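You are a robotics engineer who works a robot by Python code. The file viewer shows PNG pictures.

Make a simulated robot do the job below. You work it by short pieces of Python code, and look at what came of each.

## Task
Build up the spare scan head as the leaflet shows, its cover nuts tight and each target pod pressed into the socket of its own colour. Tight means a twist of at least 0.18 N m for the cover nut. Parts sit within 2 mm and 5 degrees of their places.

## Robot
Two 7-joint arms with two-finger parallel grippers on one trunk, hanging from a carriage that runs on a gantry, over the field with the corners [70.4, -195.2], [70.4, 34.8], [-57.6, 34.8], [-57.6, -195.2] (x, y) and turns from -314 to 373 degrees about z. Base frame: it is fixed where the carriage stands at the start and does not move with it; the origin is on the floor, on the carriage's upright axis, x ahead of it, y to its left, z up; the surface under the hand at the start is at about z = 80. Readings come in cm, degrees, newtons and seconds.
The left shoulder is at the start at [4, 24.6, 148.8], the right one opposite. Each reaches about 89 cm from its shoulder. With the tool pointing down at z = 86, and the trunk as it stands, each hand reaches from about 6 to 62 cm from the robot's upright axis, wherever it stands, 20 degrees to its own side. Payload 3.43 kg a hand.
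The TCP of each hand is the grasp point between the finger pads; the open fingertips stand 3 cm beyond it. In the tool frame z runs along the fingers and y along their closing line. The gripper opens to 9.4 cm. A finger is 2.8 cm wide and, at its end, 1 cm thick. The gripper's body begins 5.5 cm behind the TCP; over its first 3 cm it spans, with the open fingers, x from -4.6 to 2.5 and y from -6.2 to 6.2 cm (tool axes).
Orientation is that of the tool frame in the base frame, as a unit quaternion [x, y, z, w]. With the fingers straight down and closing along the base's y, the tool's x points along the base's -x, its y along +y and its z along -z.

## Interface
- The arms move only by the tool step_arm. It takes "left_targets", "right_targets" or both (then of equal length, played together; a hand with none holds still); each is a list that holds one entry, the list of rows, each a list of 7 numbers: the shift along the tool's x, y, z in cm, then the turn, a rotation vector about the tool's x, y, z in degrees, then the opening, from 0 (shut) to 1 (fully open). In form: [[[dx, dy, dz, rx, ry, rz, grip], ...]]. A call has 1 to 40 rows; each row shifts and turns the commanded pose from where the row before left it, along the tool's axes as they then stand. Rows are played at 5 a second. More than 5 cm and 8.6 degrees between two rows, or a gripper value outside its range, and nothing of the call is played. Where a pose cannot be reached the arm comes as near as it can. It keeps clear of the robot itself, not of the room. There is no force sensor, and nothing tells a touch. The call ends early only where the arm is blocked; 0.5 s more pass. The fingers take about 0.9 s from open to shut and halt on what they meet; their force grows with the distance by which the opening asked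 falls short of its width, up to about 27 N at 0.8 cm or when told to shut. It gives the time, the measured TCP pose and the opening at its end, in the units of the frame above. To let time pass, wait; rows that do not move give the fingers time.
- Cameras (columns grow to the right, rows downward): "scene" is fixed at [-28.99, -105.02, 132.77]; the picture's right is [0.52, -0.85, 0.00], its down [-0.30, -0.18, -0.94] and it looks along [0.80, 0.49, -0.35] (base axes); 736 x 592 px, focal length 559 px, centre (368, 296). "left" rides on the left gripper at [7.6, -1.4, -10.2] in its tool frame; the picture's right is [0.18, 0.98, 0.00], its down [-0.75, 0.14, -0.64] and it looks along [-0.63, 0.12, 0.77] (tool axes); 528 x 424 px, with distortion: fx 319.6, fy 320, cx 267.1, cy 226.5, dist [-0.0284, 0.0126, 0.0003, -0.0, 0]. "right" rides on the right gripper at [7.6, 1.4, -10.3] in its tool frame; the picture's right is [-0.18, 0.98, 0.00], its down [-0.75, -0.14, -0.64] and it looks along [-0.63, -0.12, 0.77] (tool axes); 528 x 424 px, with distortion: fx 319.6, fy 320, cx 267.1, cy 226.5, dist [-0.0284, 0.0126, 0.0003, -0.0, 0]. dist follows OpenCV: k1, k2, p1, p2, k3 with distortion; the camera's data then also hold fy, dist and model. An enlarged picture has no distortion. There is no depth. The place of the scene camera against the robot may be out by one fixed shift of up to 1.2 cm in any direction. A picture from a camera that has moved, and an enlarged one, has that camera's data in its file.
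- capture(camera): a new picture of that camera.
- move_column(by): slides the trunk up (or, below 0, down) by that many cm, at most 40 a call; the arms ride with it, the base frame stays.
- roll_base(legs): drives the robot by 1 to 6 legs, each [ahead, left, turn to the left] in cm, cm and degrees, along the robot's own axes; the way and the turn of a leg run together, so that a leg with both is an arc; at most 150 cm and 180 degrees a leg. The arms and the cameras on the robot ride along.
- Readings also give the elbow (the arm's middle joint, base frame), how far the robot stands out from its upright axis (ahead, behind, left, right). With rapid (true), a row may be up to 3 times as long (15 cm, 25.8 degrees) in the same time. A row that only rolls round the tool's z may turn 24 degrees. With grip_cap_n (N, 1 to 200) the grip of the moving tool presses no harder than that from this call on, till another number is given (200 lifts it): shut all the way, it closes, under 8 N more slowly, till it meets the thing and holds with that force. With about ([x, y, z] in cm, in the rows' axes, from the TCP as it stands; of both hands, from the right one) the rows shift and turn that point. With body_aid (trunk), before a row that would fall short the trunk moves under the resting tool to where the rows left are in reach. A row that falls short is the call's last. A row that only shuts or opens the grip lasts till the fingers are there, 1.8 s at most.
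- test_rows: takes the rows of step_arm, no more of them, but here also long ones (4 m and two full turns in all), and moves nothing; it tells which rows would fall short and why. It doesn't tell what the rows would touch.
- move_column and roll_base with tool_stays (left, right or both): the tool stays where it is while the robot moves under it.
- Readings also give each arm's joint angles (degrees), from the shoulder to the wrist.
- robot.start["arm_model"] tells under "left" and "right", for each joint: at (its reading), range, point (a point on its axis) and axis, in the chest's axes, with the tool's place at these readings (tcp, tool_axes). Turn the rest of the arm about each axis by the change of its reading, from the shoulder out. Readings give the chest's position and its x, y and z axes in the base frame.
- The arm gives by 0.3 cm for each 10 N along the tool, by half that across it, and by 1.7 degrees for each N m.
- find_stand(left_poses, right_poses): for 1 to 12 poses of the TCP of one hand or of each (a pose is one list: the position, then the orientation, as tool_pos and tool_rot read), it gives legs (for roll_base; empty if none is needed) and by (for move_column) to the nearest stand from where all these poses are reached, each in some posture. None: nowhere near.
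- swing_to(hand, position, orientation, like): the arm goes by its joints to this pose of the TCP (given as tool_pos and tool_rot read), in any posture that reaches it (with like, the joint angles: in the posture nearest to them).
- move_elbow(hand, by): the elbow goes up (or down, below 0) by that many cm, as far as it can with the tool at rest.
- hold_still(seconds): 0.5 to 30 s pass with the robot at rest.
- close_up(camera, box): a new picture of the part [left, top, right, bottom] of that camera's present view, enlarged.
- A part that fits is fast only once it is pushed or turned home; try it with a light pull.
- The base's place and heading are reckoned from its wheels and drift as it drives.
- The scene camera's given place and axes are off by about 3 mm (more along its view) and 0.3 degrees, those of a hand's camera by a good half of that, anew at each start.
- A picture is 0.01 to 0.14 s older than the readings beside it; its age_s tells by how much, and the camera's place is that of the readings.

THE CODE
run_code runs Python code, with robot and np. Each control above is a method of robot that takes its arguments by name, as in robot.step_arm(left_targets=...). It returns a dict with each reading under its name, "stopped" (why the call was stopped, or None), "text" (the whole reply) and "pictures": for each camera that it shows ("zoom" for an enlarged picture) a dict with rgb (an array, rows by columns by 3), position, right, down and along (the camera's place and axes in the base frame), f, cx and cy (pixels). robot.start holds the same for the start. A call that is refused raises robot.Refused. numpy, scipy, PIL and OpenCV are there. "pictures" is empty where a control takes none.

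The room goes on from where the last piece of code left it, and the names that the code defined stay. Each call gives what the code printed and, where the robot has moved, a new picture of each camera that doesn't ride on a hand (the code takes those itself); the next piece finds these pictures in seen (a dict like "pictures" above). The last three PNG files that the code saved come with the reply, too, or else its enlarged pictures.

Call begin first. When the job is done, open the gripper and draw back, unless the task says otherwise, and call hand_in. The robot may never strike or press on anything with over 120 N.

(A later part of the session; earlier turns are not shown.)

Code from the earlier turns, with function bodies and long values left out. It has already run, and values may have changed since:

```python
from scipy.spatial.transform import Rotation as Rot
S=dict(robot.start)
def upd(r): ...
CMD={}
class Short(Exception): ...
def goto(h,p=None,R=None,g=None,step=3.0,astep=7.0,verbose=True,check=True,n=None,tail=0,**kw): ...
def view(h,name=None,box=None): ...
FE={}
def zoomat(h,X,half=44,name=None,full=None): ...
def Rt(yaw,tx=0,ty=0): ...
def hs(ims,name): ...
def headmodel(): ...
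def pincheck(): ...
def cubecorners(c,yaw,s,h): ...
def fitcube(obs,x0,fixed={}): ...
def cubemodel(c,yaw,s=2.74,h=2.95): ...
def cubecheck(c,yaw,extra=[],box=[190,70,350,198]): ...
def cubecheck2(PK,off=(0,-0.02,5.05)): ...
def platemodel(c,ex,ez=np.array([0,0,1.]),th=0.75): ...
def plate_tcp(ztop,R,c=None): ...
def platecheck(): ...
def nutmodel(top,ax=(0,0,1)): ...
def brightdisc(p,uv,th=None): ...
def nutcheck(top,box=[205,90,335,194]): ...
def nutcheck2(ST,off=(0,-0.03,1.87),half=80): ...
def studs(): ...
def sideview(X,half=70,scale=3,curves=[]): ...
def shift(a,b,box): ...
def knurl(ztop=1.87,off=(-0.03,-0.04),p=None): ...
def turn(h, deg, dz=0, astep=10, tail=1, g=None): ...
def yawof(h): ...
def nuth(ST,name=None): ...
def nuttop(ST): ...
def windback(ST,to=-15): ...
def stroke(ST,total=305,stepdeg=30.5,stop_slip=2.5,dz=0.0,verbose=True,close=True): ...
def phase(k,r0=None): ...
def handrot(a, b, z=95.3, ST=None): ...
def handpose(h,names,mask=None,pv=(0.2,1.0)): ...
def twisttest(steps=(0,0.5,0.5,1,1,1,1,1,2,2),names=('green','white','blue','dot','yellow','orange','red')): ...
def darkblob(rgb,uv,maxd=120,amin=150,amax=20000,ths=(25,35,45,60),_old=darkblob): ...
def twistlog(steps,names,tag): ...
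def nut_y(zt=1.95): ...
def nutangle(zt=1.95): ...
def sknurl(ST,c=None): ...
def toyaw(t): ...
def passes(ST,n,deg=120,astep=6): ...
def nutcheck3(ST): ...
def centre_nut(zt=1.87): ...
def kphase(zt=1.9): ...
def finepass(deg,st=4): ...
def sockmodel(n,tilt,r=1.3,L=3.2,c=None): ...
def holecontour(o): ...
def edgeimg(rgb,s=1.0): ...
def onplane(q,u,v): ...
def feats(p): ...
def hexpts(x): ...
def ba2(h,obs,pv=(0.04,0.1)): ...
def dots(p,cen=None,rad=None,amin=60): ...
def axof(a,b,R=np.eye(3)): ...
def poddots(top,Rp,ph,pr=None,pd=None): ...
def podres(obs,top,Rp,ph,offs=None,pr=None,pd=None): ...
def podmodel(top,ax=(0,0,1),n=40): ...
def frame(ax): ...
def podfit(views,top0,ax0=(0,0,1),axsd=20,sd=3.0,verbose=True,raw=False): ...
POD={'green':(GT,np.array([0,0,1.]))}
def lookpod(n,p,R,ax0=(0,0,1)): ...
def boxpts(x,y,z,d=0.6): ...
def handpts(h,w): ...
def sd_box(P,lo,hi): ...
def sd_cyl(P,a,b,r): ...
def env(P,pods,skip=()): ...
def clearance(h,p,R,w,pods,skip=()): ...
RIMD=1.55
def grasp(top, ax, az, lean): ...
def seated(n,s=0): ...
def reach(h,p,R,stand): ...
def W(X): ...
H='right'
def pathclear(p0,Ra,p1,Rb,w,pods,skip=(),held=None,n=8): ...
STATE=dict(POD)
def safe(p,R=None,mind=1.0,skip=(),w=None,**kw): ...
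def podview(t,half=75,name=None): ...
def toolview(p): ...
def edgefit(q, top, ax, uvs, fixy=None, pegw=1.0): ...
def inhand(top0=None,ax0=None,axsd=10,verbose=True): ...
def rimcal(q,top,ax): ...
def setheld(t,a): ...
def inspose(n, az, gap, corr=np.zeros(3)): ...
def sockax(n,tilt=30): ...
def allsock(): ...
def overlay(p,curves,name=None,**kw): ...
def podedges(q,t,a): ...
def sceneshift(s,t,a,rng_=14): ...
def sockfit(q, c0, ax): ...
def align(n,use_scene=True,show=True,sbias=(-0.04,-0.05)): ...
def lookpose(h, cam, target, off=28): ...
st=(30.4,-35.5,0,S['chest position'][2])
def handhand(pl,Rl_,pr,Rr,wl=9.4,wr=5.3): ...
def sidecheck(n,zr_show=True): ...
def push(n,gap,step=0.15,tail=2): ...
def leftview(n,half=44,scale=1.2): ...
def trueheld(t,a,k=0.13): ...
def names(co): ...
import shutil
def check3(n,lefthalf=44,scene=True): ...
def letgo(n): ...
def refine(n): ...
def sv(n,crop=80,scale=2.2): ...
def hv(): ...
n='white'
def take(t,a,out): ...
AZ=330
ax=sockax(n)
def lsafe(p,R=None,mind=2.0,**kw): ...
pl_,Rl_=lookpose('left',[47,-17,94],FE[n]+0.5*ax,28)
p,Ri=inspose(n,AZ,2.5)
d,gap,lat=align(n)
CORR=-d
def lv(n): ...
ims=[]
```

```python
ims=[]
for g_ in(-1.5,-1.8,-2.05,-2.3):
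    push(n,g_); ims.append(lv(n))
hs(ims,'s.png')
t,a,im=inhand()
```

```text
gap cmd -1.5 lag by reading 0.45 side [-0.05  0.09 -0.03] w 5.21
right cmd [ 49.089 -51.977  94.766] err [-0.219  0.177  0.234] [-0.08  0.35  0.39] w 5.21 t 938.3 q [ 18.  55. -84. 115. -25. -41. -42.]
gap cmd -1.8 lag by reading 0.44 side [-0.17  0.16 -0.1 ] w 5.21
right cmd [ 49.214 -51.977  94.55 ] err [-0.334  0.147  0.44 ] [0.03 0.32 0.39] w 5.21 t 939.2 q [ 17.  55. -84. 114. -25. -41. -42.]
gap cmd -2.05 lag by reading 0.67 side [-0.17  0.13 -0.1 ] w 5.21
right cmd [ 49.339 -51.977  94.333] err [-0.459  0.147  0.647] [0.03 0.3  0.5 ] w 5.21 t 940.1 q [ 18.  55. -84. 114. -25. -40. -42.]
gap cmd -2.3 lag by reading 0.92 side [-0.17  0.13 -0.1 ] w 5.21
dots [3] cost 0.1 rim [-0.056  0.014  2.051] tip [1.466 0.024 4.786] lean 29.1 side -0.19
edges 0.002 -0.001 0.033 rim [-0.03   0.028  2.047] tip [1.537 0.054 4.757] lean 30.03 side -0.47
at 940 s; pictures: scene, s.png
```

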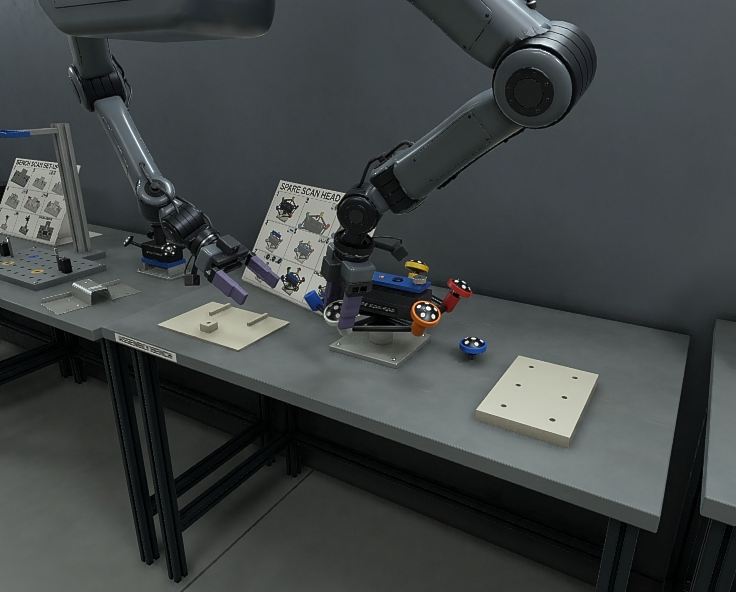

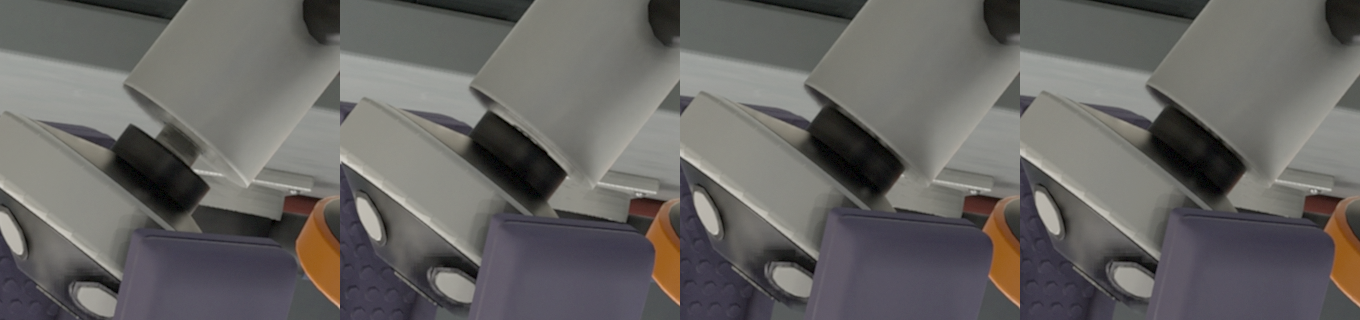

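```python
letgo(n)
def lz(n,h='left',half=44,scale=1.3,gain=1.7): return overlay(zoomat(h,FE[n]+0.6*sockax(n),half=half),[],None,scale=scale,gain=gain)
hs([lz('white'),lz('orange')],'s.png')
n='blue'
gp,gR=grasp(*POD[n],240,30); print(gp,reach(H,gp,gR,st))
for off in([0,0,5],[-1,-1,5],[-1.5,-2.5,5],[-3,-5,12]):
    print(off,pathclear(gp+off,gR,gp,gR,7.4,{k:v for k,v in STATE.items() if k!=n}),clearance(H,gp+off,gR,7.4,STATE))
```

```text
gap cmd -1.7 lag by reading 0.32 side [-0.18  0.14 -0.1 ] w 5.21
width 6.86 t 942.8
right cmd [ 48.542 -53.915 101.561] err [-0.002  0.065 -0.041] [-0.03  0.12  0.25] w 6.86 t 945.3 q [ 19.  64. -81. 127. -33. -42. -34.]
[ 68.328 -71.054  84.739] (np.float64(60.243535960878475), array([ 27.533,  49.851, -83.159,  62.244, -17.278,  12.959,  33.073]))
[0, 0, 5] (1.34, 'finger', 'table') (2.73, 'finger', 'pod_blue')
[-1, -1, 5] (1.34, 'finger', 'table') (2.83, 'finger', 'pod_blue')
[-1.5, -2.5, 5] (1.34, 'finger', 'table') (3.64, 'finger', 'pod_blue')
[-3, -5, 12] (1.34, 'finger', 'table') (6.03, 'finger', 'pod_orange')
at 945 s; pictures: scene, s.png
```

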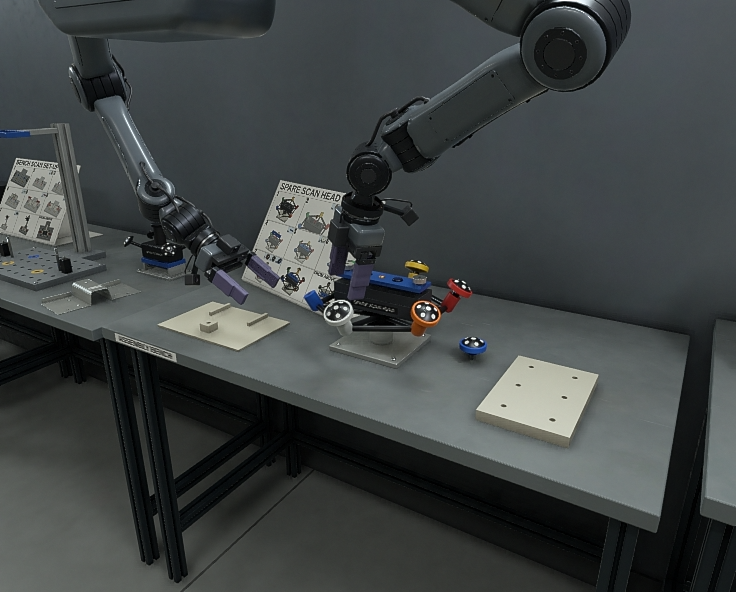

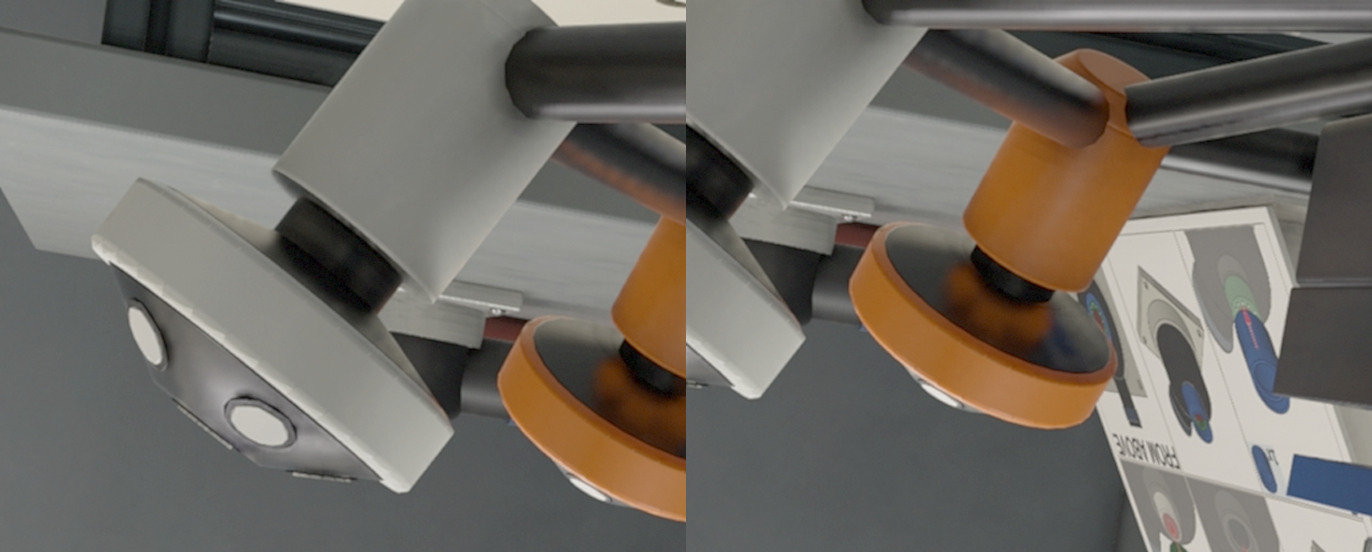

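```python
lsafe([47,-14,106.])
safe(np.array([52,-62,108.]),Rt(90),step=2.5,g=7.4/9.4)
safe(gp+[-2,-6,16],gR,step=3)
safe(gp+[-1,-1.7,5],gR,step=2,tail=2)
t,a,t1,a1=refine(n)
```

```text
left clearance (6.23, 'finger', 'sock_blue') 16.2
left cmd [ 47. -14. 106.] err [-0.03 -0.16 -0.03] [ 0.22 -0.17  0.14] w 9.39 t 947.3 q [  46.   78. -123.  118.    3.   20.   18.]
right cmd [ 52. -62. 108.] err [-0.12  0.21 -0.11] [-0.32 -0.32  0.16] w 7.36 t 949.4 q [ 32.  64. -73. 134. -78. -42.  61.]
   clearance (4.73, 'finger', 'pod_white')
right cmd [ 66.328 -77.054 100.739] err [0.052 0.184 0.101] [-0.17 -0.05  0.28] w 7.36 t 951.5 q [ 21.  76. -66.  93. -29.   9.  36.]
   clearance (6.52, 'finger', 'pod_orange')
right cmd [ 67.328 -72.754  89.739] err [ 0.012  0.194 -0.119] [-0.09 -0.04  0.46] w 7.36 t 953.4 q [ 22.  58. -71.  74. -24.   8.  30.]
   clearance (3.28, 'finger', 'pod_blue')
top [ 68.571 -70.255  84.715] axis [ 0.002 -0.004  1.   ] tilt 0.2 dots [4, 4] cost 4.6
top [ 68.577 -70.306  84.68 ] axis [-0.001 -0.007  1.   ] tilt 0.4 dots [4] cost 0.2
at 953 s; pictures: scene, s.png
```

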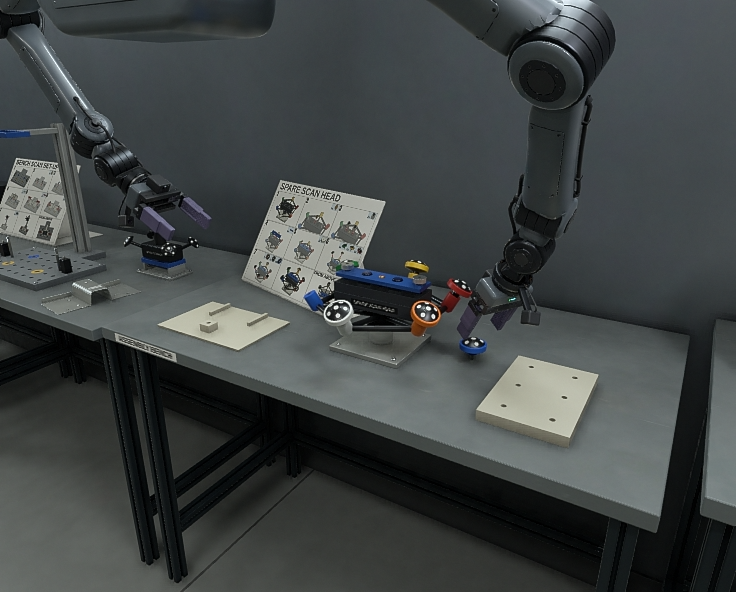

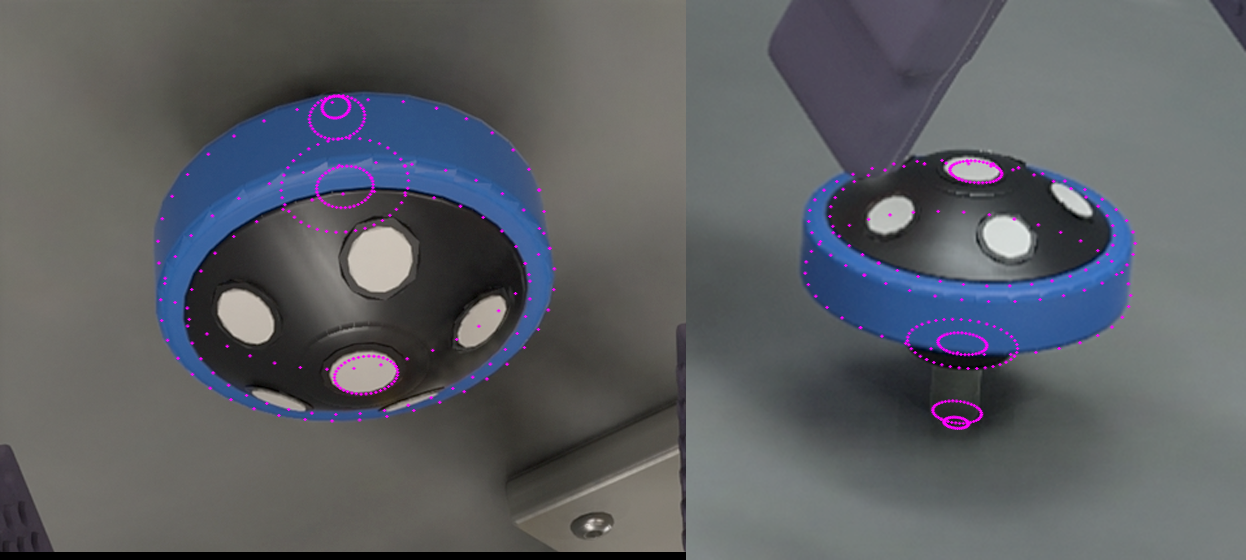

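```python
POD[n]=(t1+[0,0,0.03],np.array([0,0,1.])); STATE.pop(n)
gp,gR=grasp(*POD[n],240,30); print(gp)
safe(gp,gR,step=0.7,tail=2,mind=0.8)
t,a,im=inhand(); rim=t-RIMD*a
if abs(rim[1])<0.25 and abs(rim[0])<0.3 and abs(rim[2]-2)<0.3: take(t,a,[-2,-3.5,7])
else: hs([im],'s.png')
```

```text
[ 68.102 -71.129  84.805]
right cmd [ 68.102 -71.129  84.805] err [0.098 0.159 0.005] [ 0.16 -0.1   0.46] w 7.36 t 955.8 q [ 22.  48. -72.  61. -23.  11.  26.]
   clearance (1.41, 'finger', 'table')
dots [4] cost 9.7 rim [-0.015 -0.021  1.881] tip [ 1.513 -0.025  4.613] lean 29.24 side 0.07
edges 0.010 -0.008 0.002 rim [ 0.031 -0.002  1.83 ] tip [1.581 0.001 4.549] lean 29.68 side -0.05
width 5.2 t 958.8
held rim [-0.038 -0.015  1.939]
right cmd [ 66.125 -74.642  91.805] err [ 0.145  0.202 -0.035] [-0.07 -0.13 -0.17] w 5.2 t 962.1 q [ 19.  63. -68.  79. -24.   9.  30.]
   clearance (1.17, 'held', 'table')
dots [4] cost 0.7 rim [-0.073  0.004  1.967] tip [1.445 0.015 4.705] lean 29.01 side -0.21
edges 0.013 -0.010 0.018 rim [0.041 0.028 1.842] tip [1.609 0.049 4.551] lean 30.05 side -0.38
held rim [-0.027  0.014  1.951]
at 962 s; pictures: scene, s.png
```

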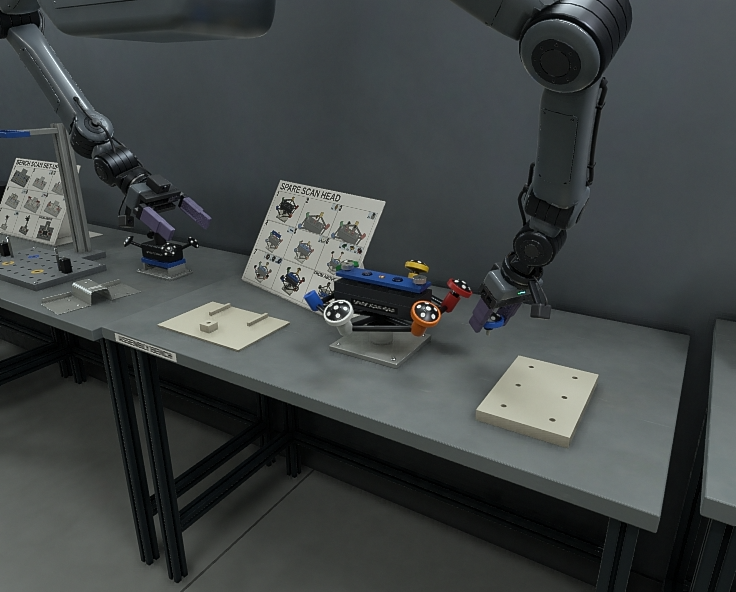

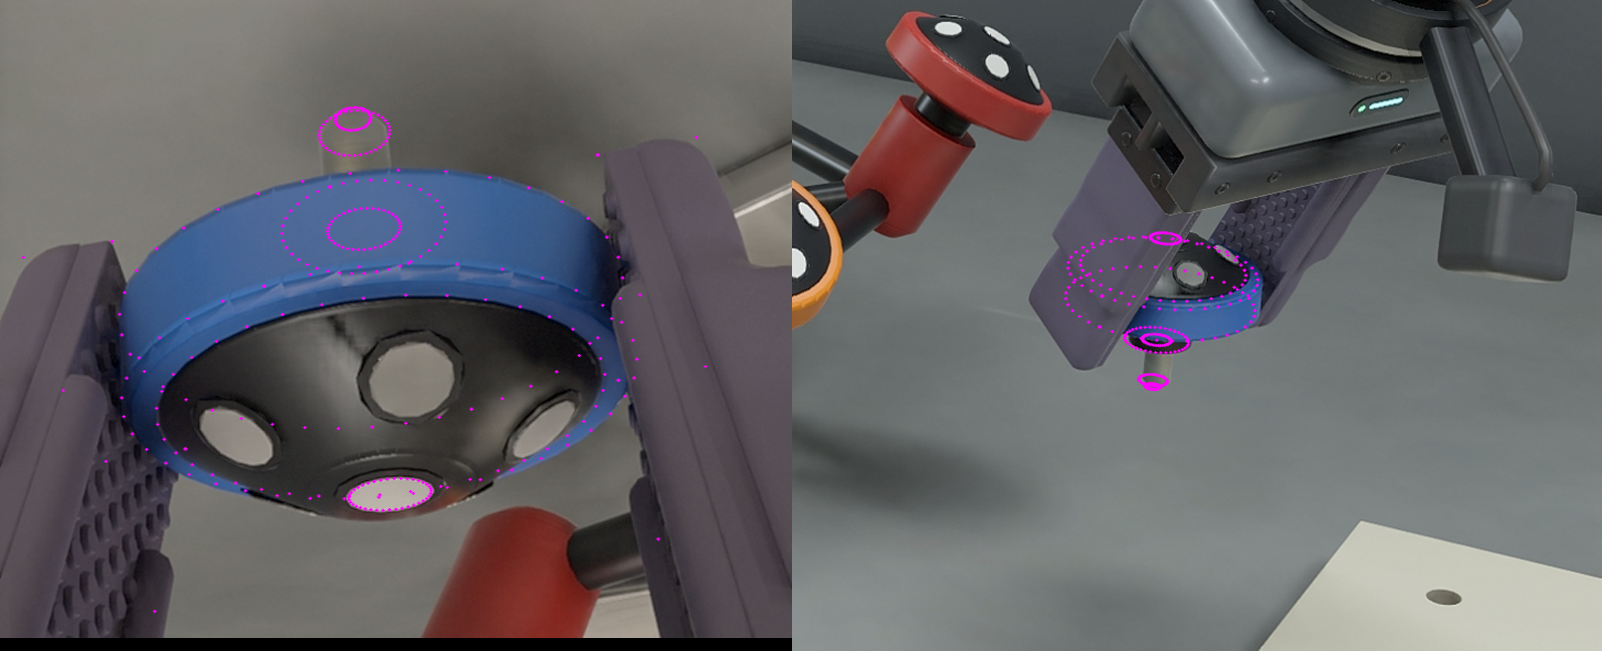

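```python
AZ=285; CORR=np.zeros(3); ax=sockax(n)
lsafe([46,-6,110.])
safe(np.array([65,-75,108.]),step=2.5)
p,Ri=inspose(n,AZ,7); print(p,reach(H,p,Ri,st),handhand(*CMD['left'],p,Ri))
safe(np.array([56,-45,108.]),Ri,step=2.5)
safe(p,Ri,step=2.5)
p,Ri=inspose(n,AZ,2.5); safe(p,Ri,step=1.2,tail=2)
d,gap,lat=align(n)
```

```text
left clearance (21.12, 'cam', 'table') 54.7
left cmd [ 46.  -6. 110.] err [ 0.02  0.   -0.03] [ 0.22 -0.17  0.14] w 9.39 t 963.2 q [  49.   93. -120.  119.   -9.   32.   13.]
right cmd [ 65. -75. 108.] err [ 0.13  0.12 -0.02] [-0.1  -0.15 -0.07] w 5.2 t 965.0 q [ 22.  86. -64. 109. -30.   5.  44.]
   clearance (5.59, 'held', 'pod_red')
[ 54.614 -34.179 102.216] (np.float64(25.61713765855133), array([ -4.391,  14.239, -52.823, 111.178, -24.983, -89.383, -25.772])) 20.6
right cmd [ 56. -45. 108.] err [0.09 0.21 0.01] [-0.23 -0.06  0.05] w 5.2 t 968.0 q [ 56.  29. -98. 124. -83. -48.  78.]
   clearance (6.27, 'held', 'head')
right cmd [ 54.614 -34.179 102.216] err [ 0.046  0.119 -0.146] [-0.15  0.03 -0.01] w 5.2 t 969.4 q [  60.    6. -112.  106.  -71.  -44.   83.]
   clearance (6.16, 'finger', 'head')
right cmd [ 55.741 -36.127  98.319] err [-0.011  0.207 -0.079] [-0.15  0.03 -0.01] w 5.2 t 970.6 q [  59.   10. -117.  102.  -60.  -45.   72.]
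   clearance (2.5, 'held', 'sock_blue')
hole score 13.7 widths [1.4   1.399] range err -0.18 reading [-0.011  0.207 -0.079] scene du 0.08 dv 0.12
hand offset [ 0.083 -0.105 -0.195] res [-0.  -0.1 -0.2  0.1  0.3  0.1] gap 2.27 lateral [ 0.025 -0.003  0.009] 0.026
at 971 s; pictures: scene, s.png
```

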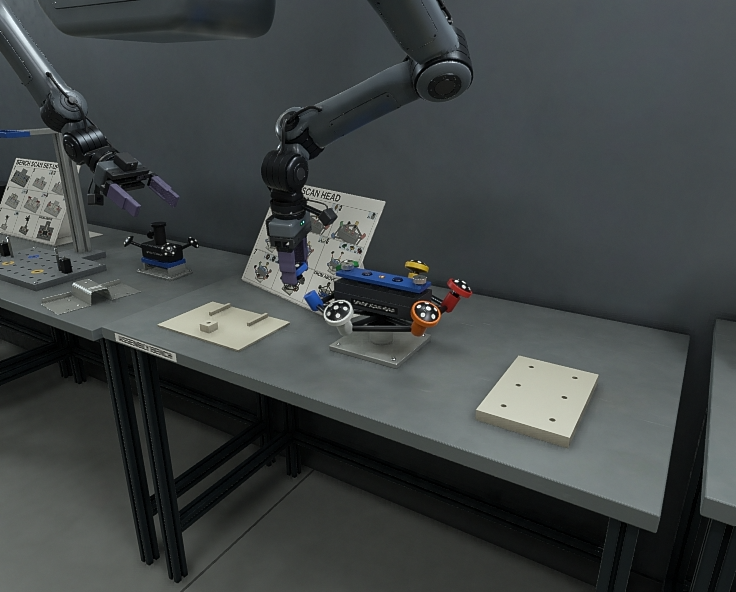

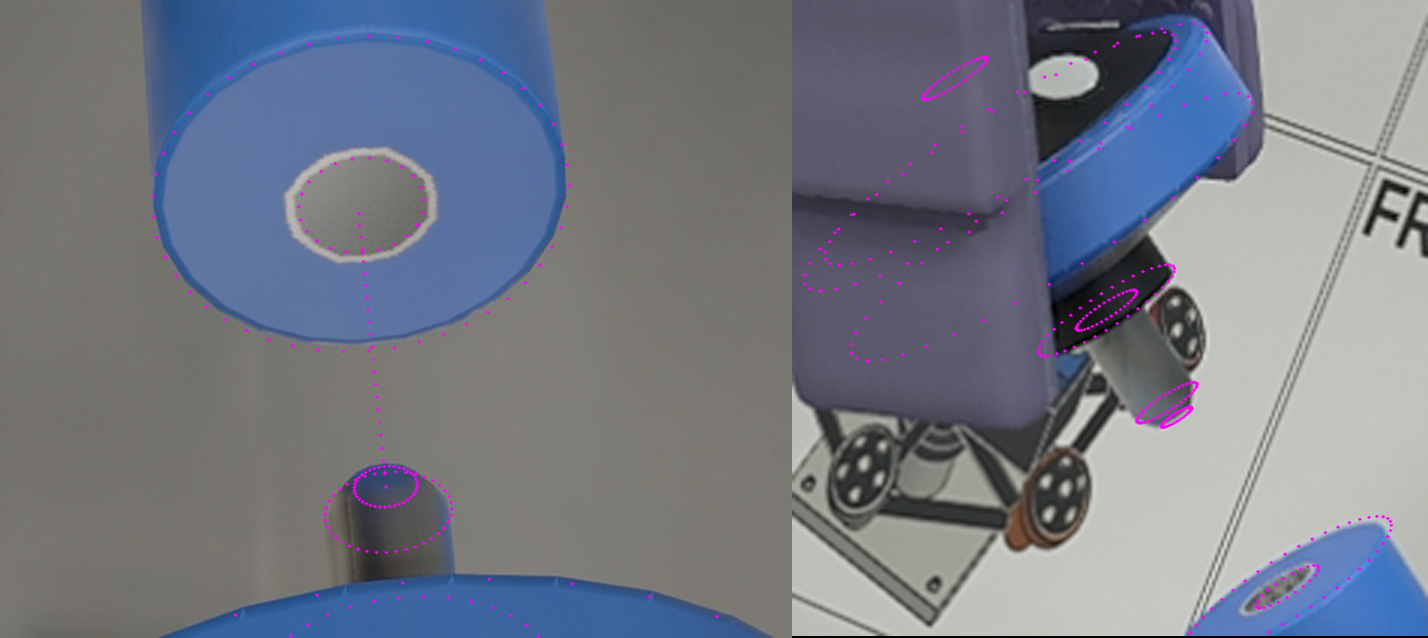

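```python
CORR=-d
goto(H,inspose(n,AZ,0.7,CORR)[0],step=0.5,tail=2)
rel=check3(n,lefthalf=0)
```

```text
right cmd [ 56.108 -36.801  96.955] err [-0.118  0.131 -0.085] [-0.15  0.03 -0.01] w 5.2 t 971.9 q [  58.   11. -118.  100.  -56.  -44.   69.]
right cam: gap 0.78 lateral [-0.007  0.062 -0.033] widths [1.381 1.382] score 13.1
at 972 s; pictures: scene, s.png
```

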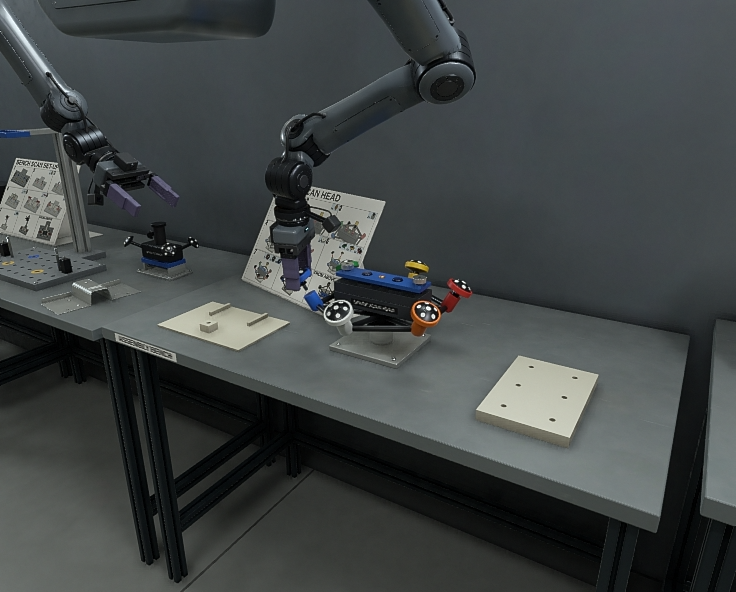

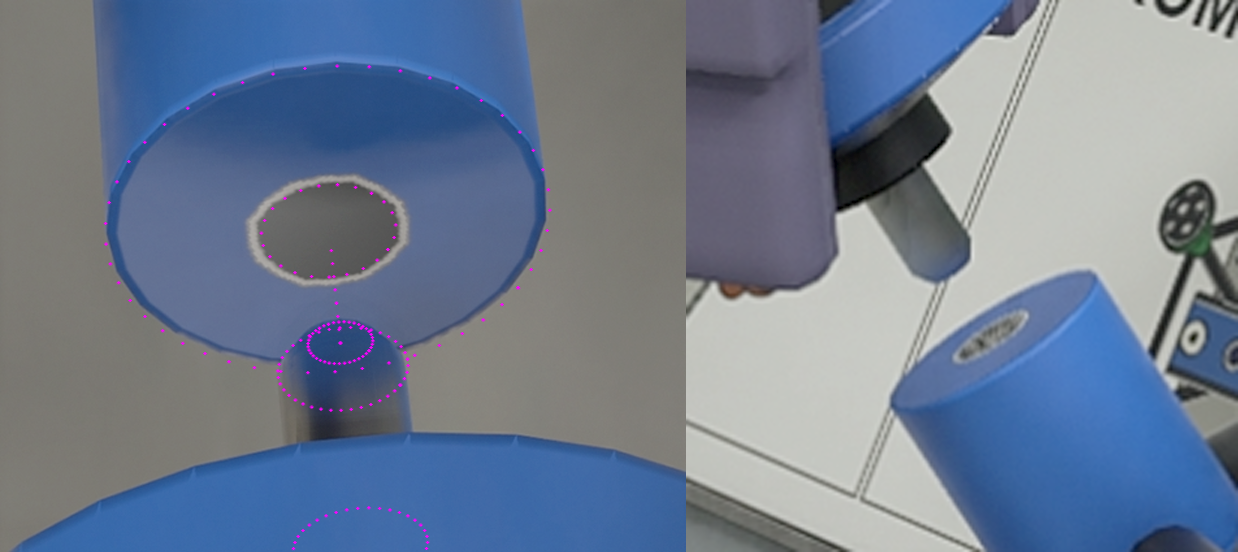

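```python
CORR=CORR-0.4*(rel-(rel@ax)*ax)-0.05*ax
ims=[]
for g_ in(0.1,-0.6,-1.1):
    push(n,g_); ims.append(sv(n))
hs(ims,'s.png')
t,a,im=inhand()
```

```text
gap cmd 0.1 lag by reading 0.07 side [ 0.02  0.07 -0.03] w 5.2
gap cmd -0.6 lag by reading 0.29 side [-0.08  0.13 -0.09] w 5.2
gap cmd -1.1 lag by reading 0.31 side [ 0.06  0.21 -0.09] w 5.2
dots [3] cost 0.0 rim [-0.026  0.025  1.926] tip [1.517 0.056 4.649] lean 29.53 side -0.56
edges 0.011 -0.007 0.023 rim [0.029 0.025 1.873] tip [1.605 0.04  4.577] lean 30.24 side -0.27
at 976 s; pictures: scene, s.png
```

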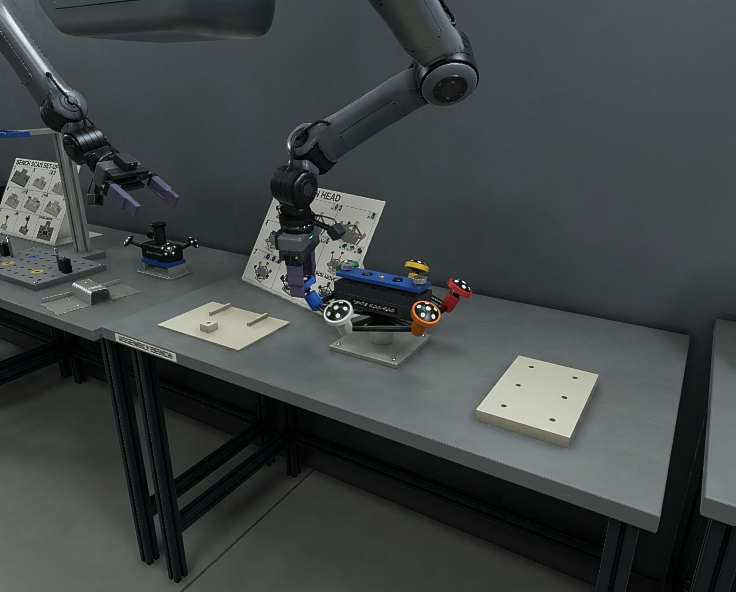

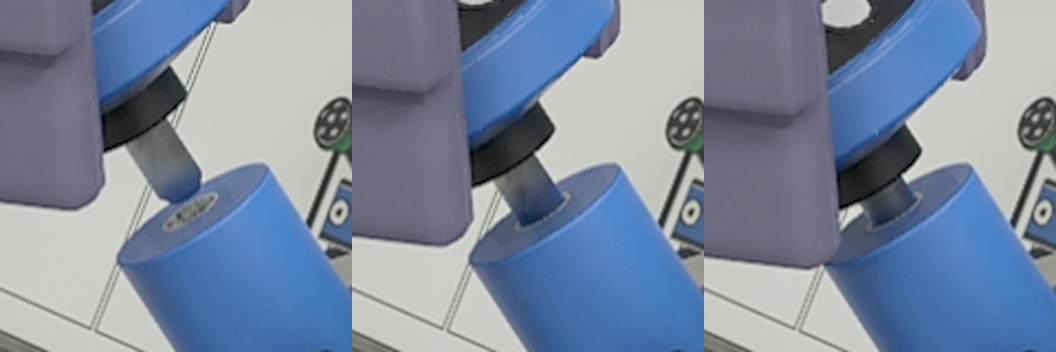

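```python
ims=[]
for g_ in(-1.5,-1.8,-2.05,-2.3):
    push(n,g_); ims.append(sv(n))
hs(ims,'s.png')
t,a,im=inhand()
```

```text
right cmd [ 56.675 -37.799  95.019] err [-0.135  0.309  0.181] [-0.07 -0.03  0.07] w 5.2 t 977.3 q [  58.   12. -119.   98.  -52.  -44.   65.]
gap cmd -1.5 lag by reading 0.51 side [-0.08  0.15 -0.1 ] w 5.2
right cmd [ 56.75  -37.929  94.76 ] err [-0.14   0.299  0.27 ] [-0.08 -0.04  0.16] w 5.2 t 978.4 q [  58.   12. -120.   97.  -51.  -44.   64.]
gap cmd -1.8 lag by reading 0.58 side [-0.06  0.11 -0.07] w 5.2
right cmd [ 56.812 -38.037  94.543] err [-0.192  0.377  0.437] [-0.01  0.05  0.17] w 5.2 t 979.3 q [  58.   12. -120.   97.  -50.  -44.   64.]
gap cmd -2.05 lag by reading 0.77 side [-0.07  0.1  -0.07] w 5.2
right cmd [ 56.875 -38.146  94.327] err [-0.245  0.486  0.653] [0.06 0.14 0.17] w 5.2 t 980.2 q [  58.   12. -120.   97.  -50.  -43.   64.]
gap cmd -2.3 lag by reading 1.02 side [-0.06  0.1  -0.07] w 5.2
dots [3] cost 0.0 rim [-0.027  0.023  1.925] tip [1.522 0.051 4.645] lean 29.66 side -0.51
edges 0.010 -0.008 0.034 rim [0.045 0.05  1.848] tip [1.634 0.095 4.544] lean 30.51 side -0.82
at 980 s; pictures: scene, s.png
```

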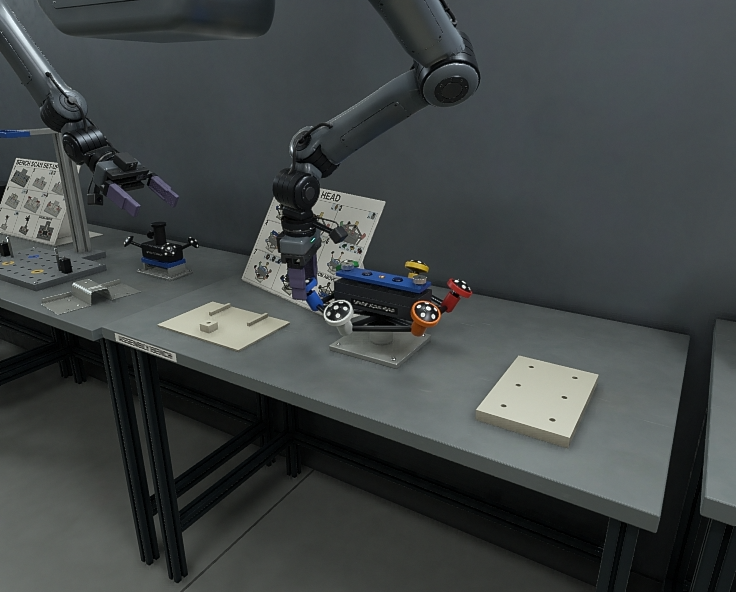

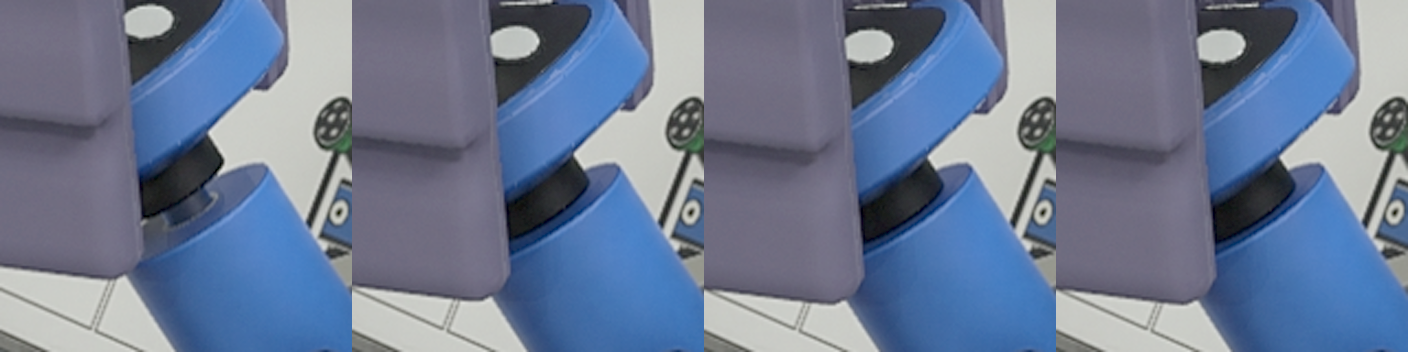

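```python
letgo(n); i0=sv(n,crop=110,scale=2.5)
safe(np.array([55,-42,110.]),step=2.5,g=1.0)
safe(np.array([52,-72,114.]),Rt(90),step=3,g=1.0)
pl_,Rl_=lookpose('left',[52,-28,111],[66,-58,91.5],30); print(pl_,reach('left',pl_,Rl_,st))
lsafe(pl_,Rl_,tail=2)
l=view('left'); hs([overlay(l,[],None,scale=1.4,gain=1.5),i0],'s1.png')
hs([lz('yellow'),lz('orange')],'s.png')
```

```text
gap cmd -1.7 lag by reading 0.43 side [-0.06  0.11 -0.07] w 5.2
width 6.92 t 983.1
right cmd [ 55.709 -38.308 101.759] err [ 0.021  0.118 -0.119] [-0.08  0.12  0.  ] w 6.92 t 985.8 q [  62.   14. -114.  110.  -65.  -45.   77.]
right cmd [ 55. -42. 110.] err [-0.07  0.16 -0.03] [0.01 0.05 0.01] w 9.4 t 987.1 q [  76.   16. -117.  127.  -72.  -38.   95.]
   clearance (3.96, 'finger', 'head')
right cmd [ 52. -72. 114.] err [ 0.18  0.26 -0.01] [-0.08  0.08  0.16] w 9.4 t 989.8 q [  84.   88. -119.  138.  -65.  -26.   44.]
   clearance (10.92, 'finger', 'head')
[ 58.227 -38.192 105.7  ] (np.float64(28.071849844824484), array([  8.625,  26.378, -55.6  , 115.928, -46.593, -57.777,  46.185]))
left clearance (7.19, 'finger', 'head') 26.3
left cmd [ 58.227 -38.192 105.7  ] err [0.013 0.022 0.05 ] [-0.24 -0.2  -0.24] w 9.39 t 992.9 q [  53.   30. -105.  116.  -31.  -46.   79.]
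at 993 s; pictures: scene, s1.png, s.png
```

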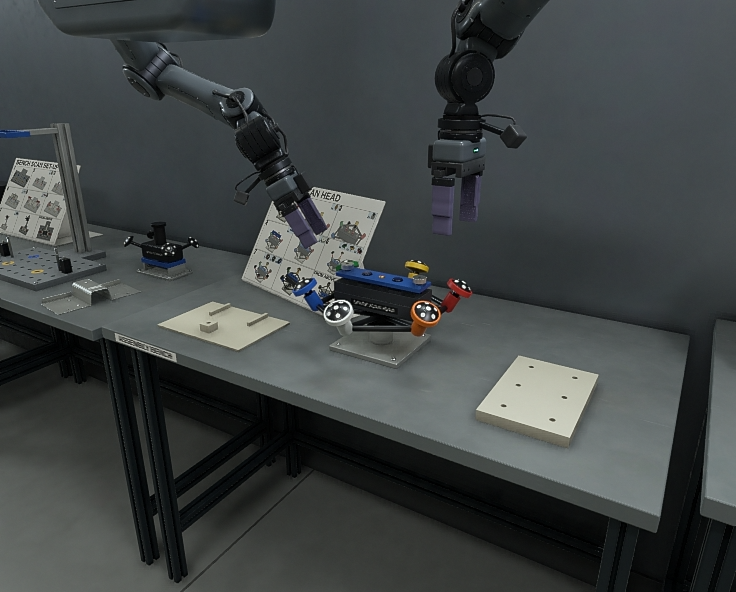

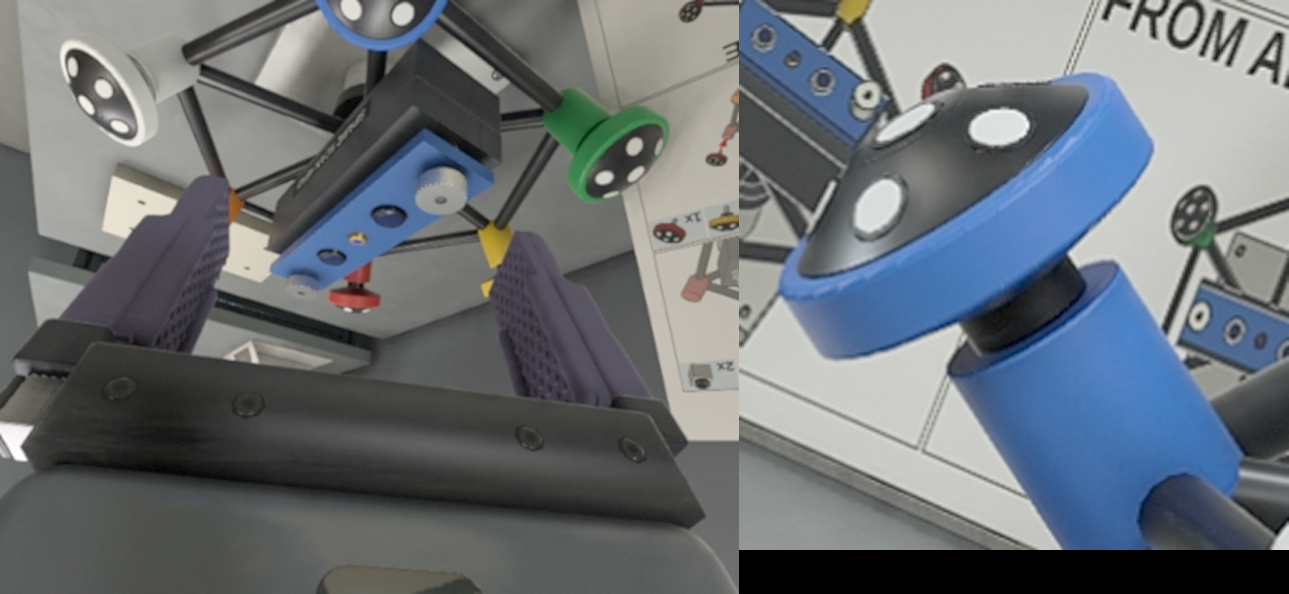

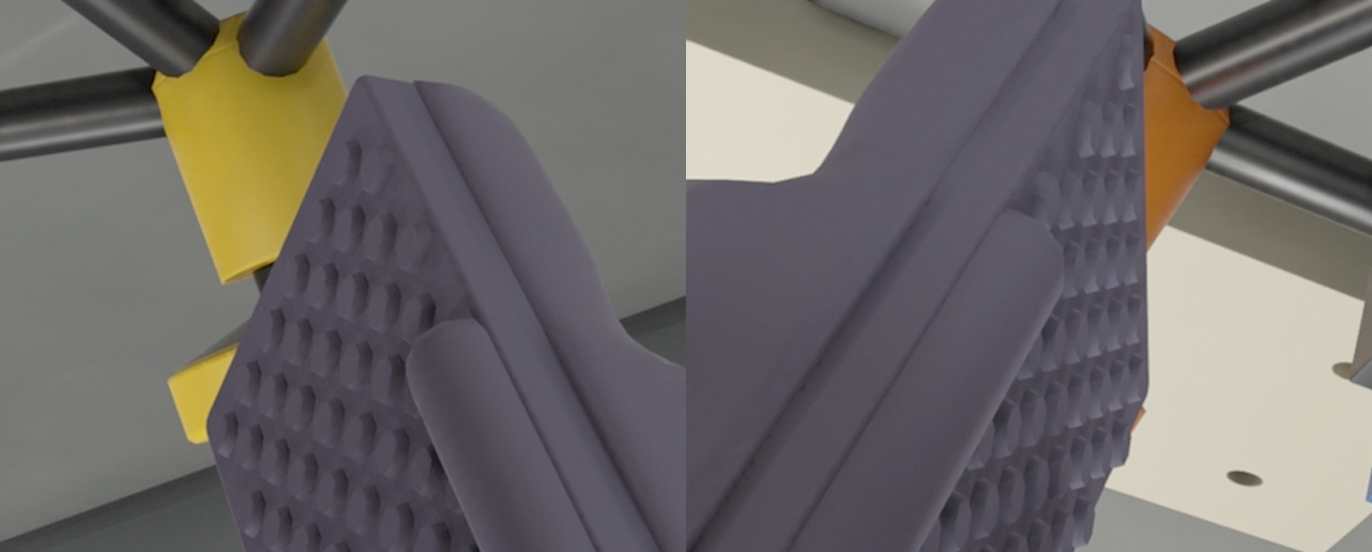

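```python
pl_,Rl_=lookpose('left',[52,-28,111],[66,-58,91.5],12); print(pl_,reach('left',pl_,Rl_,st))
lsafe(pl_,Rl_,tail=2)
hs([lz('yellow'),lz('orange')],'s.png')
l=view('left'); hs([overlay(l,[],None,scale=1.4,gain=1.5),lz('red')],'s1.png')
```

```text
[ 58.674 -39.15  109.627] (np.float64(22.215744925222978), array([ -6.194,  28.291, -45.56 , 121.784, -28.704, -43.2  ,  21.89 ]))
left clearance (7.19, 'finger', 'head') 25.4
left cmd [ 58.674 -39.15  109.627] err [0.136 0.05  0.043] [ 0.05  0.18 -0.1 ] w 9.39 t 994.2 q [  51.   38. -111.  122.    3.  -39.   54.]
at 994 s; pictures: scene, s.png, s1.png
```

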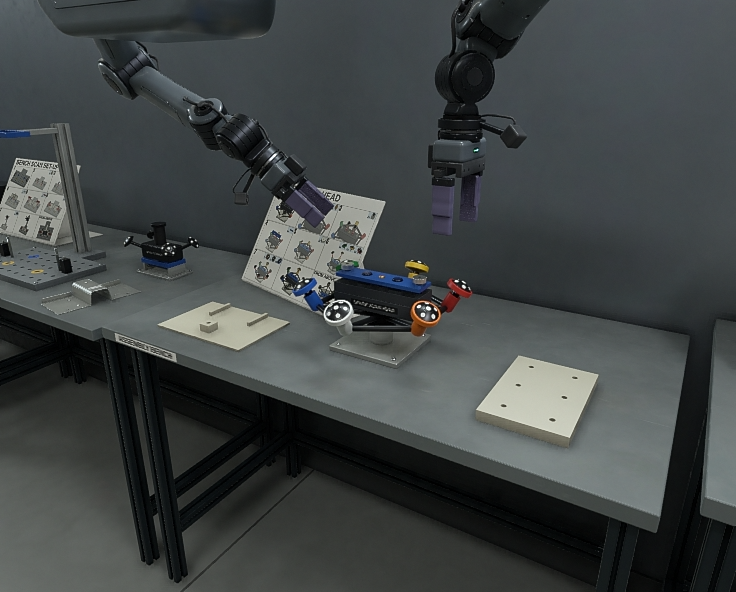

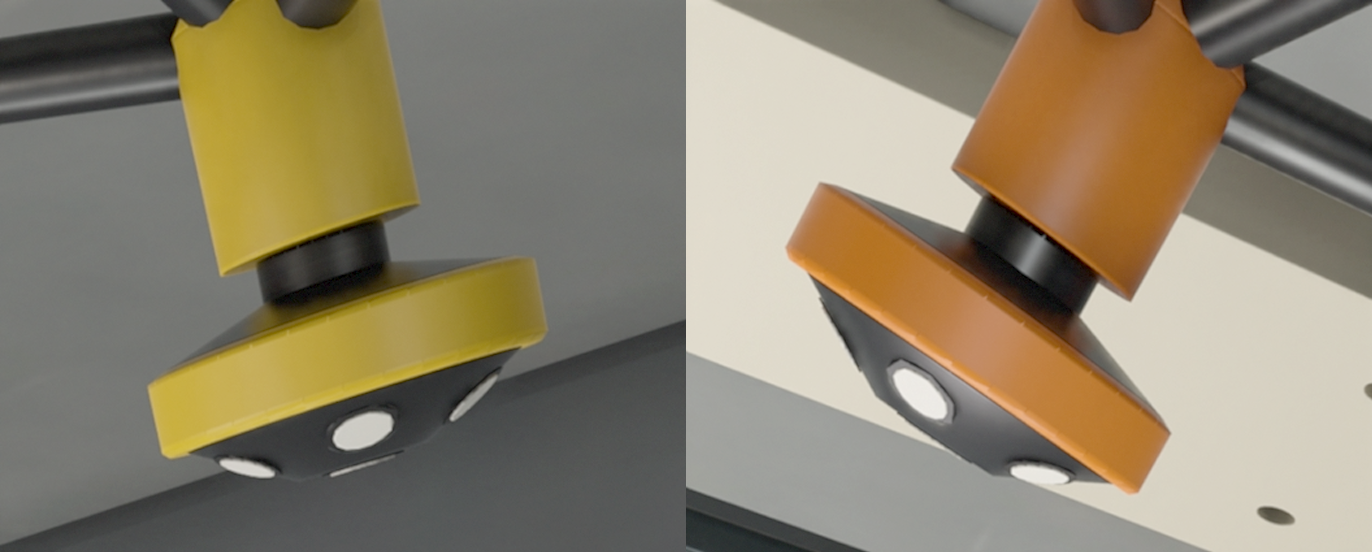

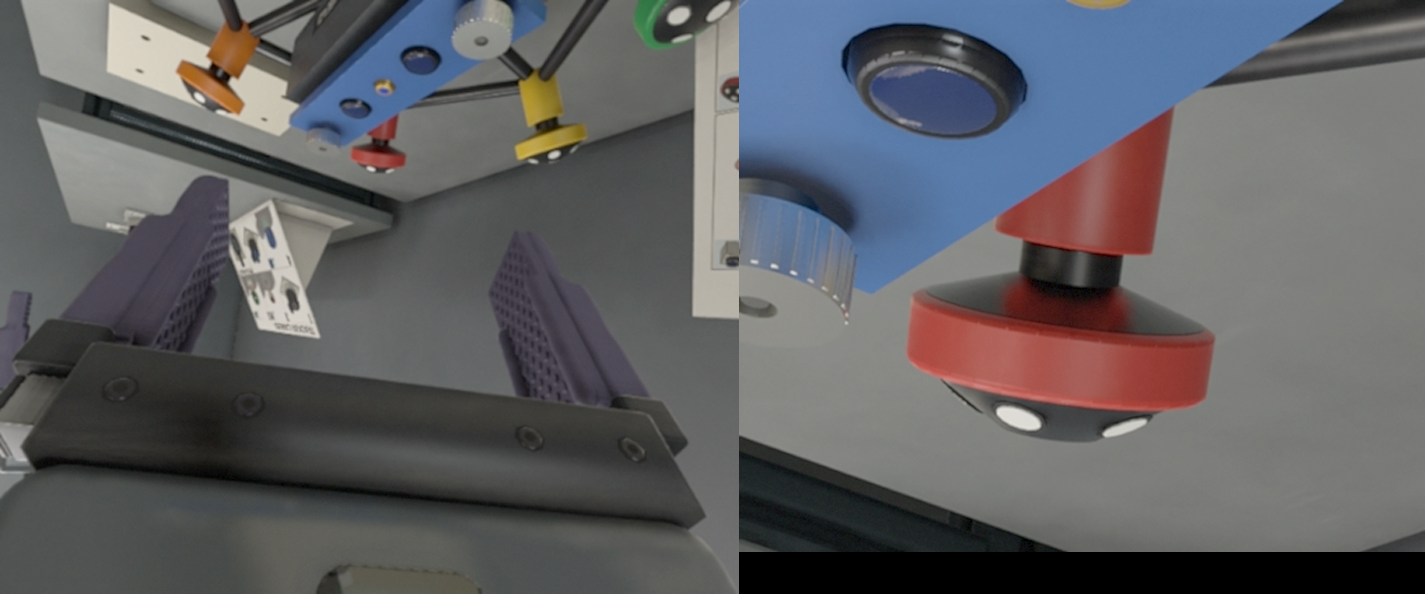

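```python
lsafe([50,-12,116.])
safe(np.array([48,-80,118.]),step=3,g=1.0)
upd(robot.hold_still(seconds=2))
z1=view('scene',None,[280,215,490,384]); z2=view('scene',None,[225,170,405,315])
hs([overlay(z1,[],None,scale=1.2,gain=1.5)],'s.png'); hs([overlay(z2,[],None,scale=1.4,gain=1.2)],'s1.png')
print(S['left_gripper_width'],S['right_gripper_width'])
```

```text
left clearance (10.09, 'finger', 'head') 25.4
left cmd [ 50. -12. 116.] err [-0.04 -0.08  0.07] [ 0.05  0.18 -0.1 ] w 9.39 t 996.7 q [  51.  100. -118.  142.   -2.   -1.   31.]
right cmd [ 48. -80. 118.] err [0.02 0.28 0.  ] [-0.08  0.08  0.16] w 9.4 t 997.9 q [  85.  112. -109.  140.  -73.  -17.   24.]
   clearance (16.96, 'finger', 'pod_orange')
9.39 9.4
at 1000 s; pictures: scene, s.png, s1.png
```

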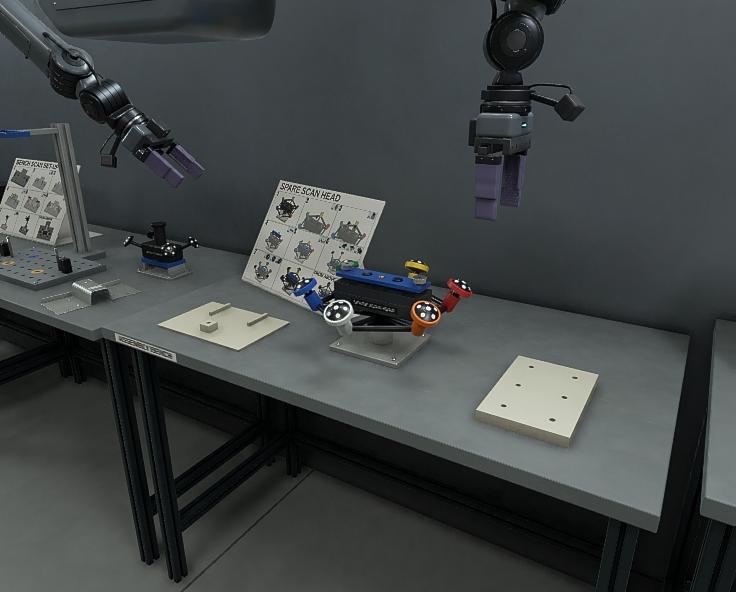

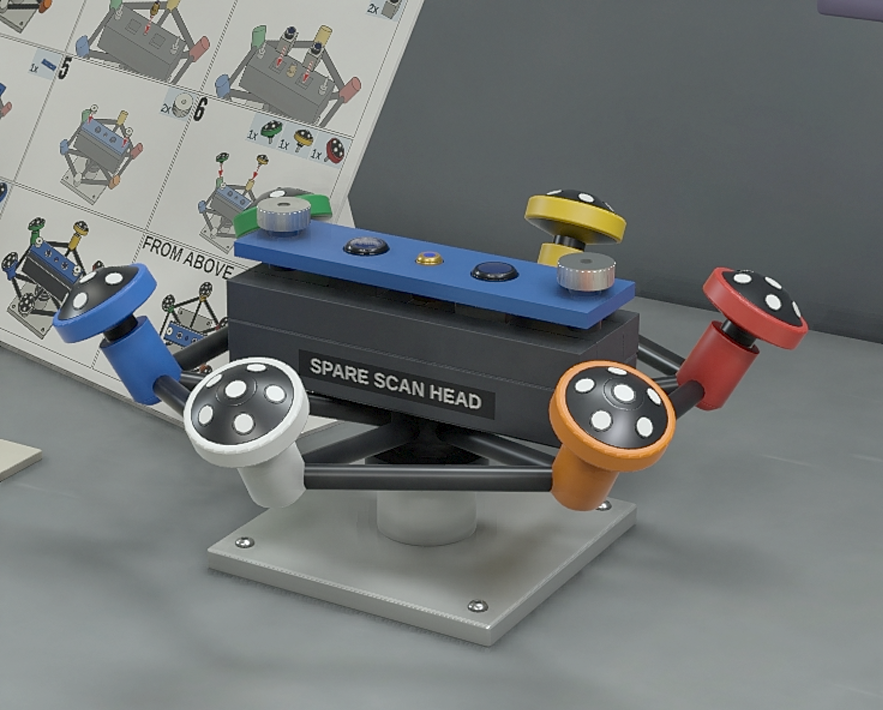

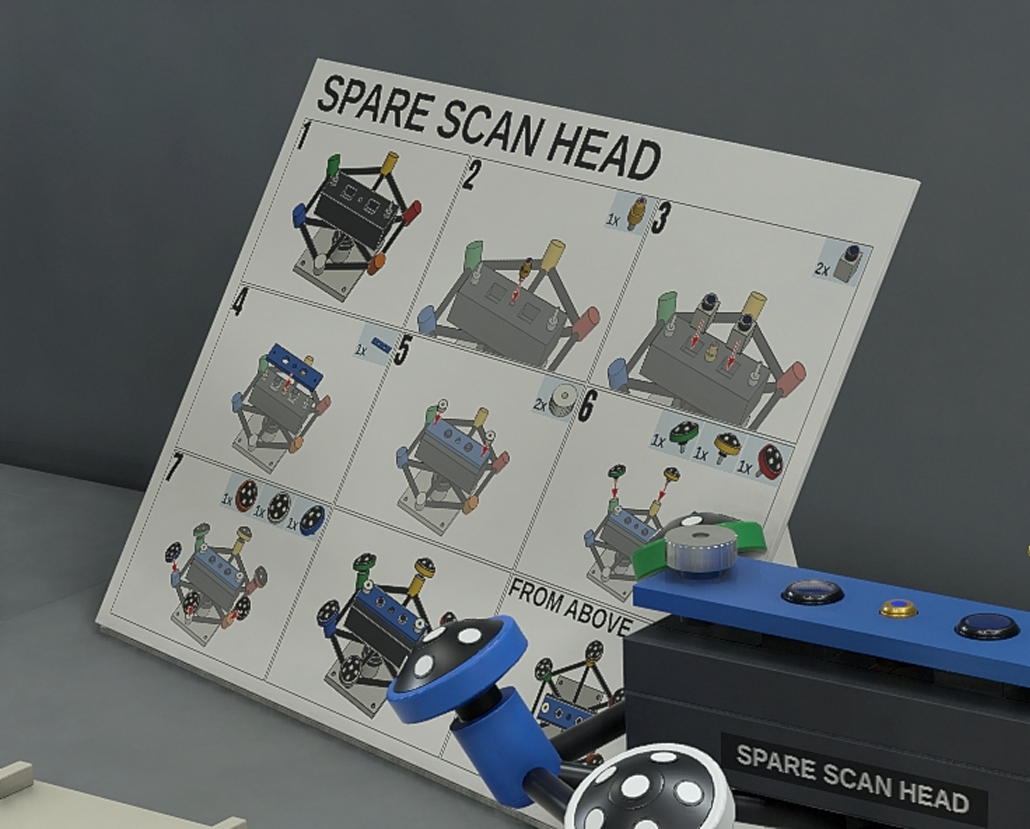

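Request:
hand_in()

```text
Handed in.
```

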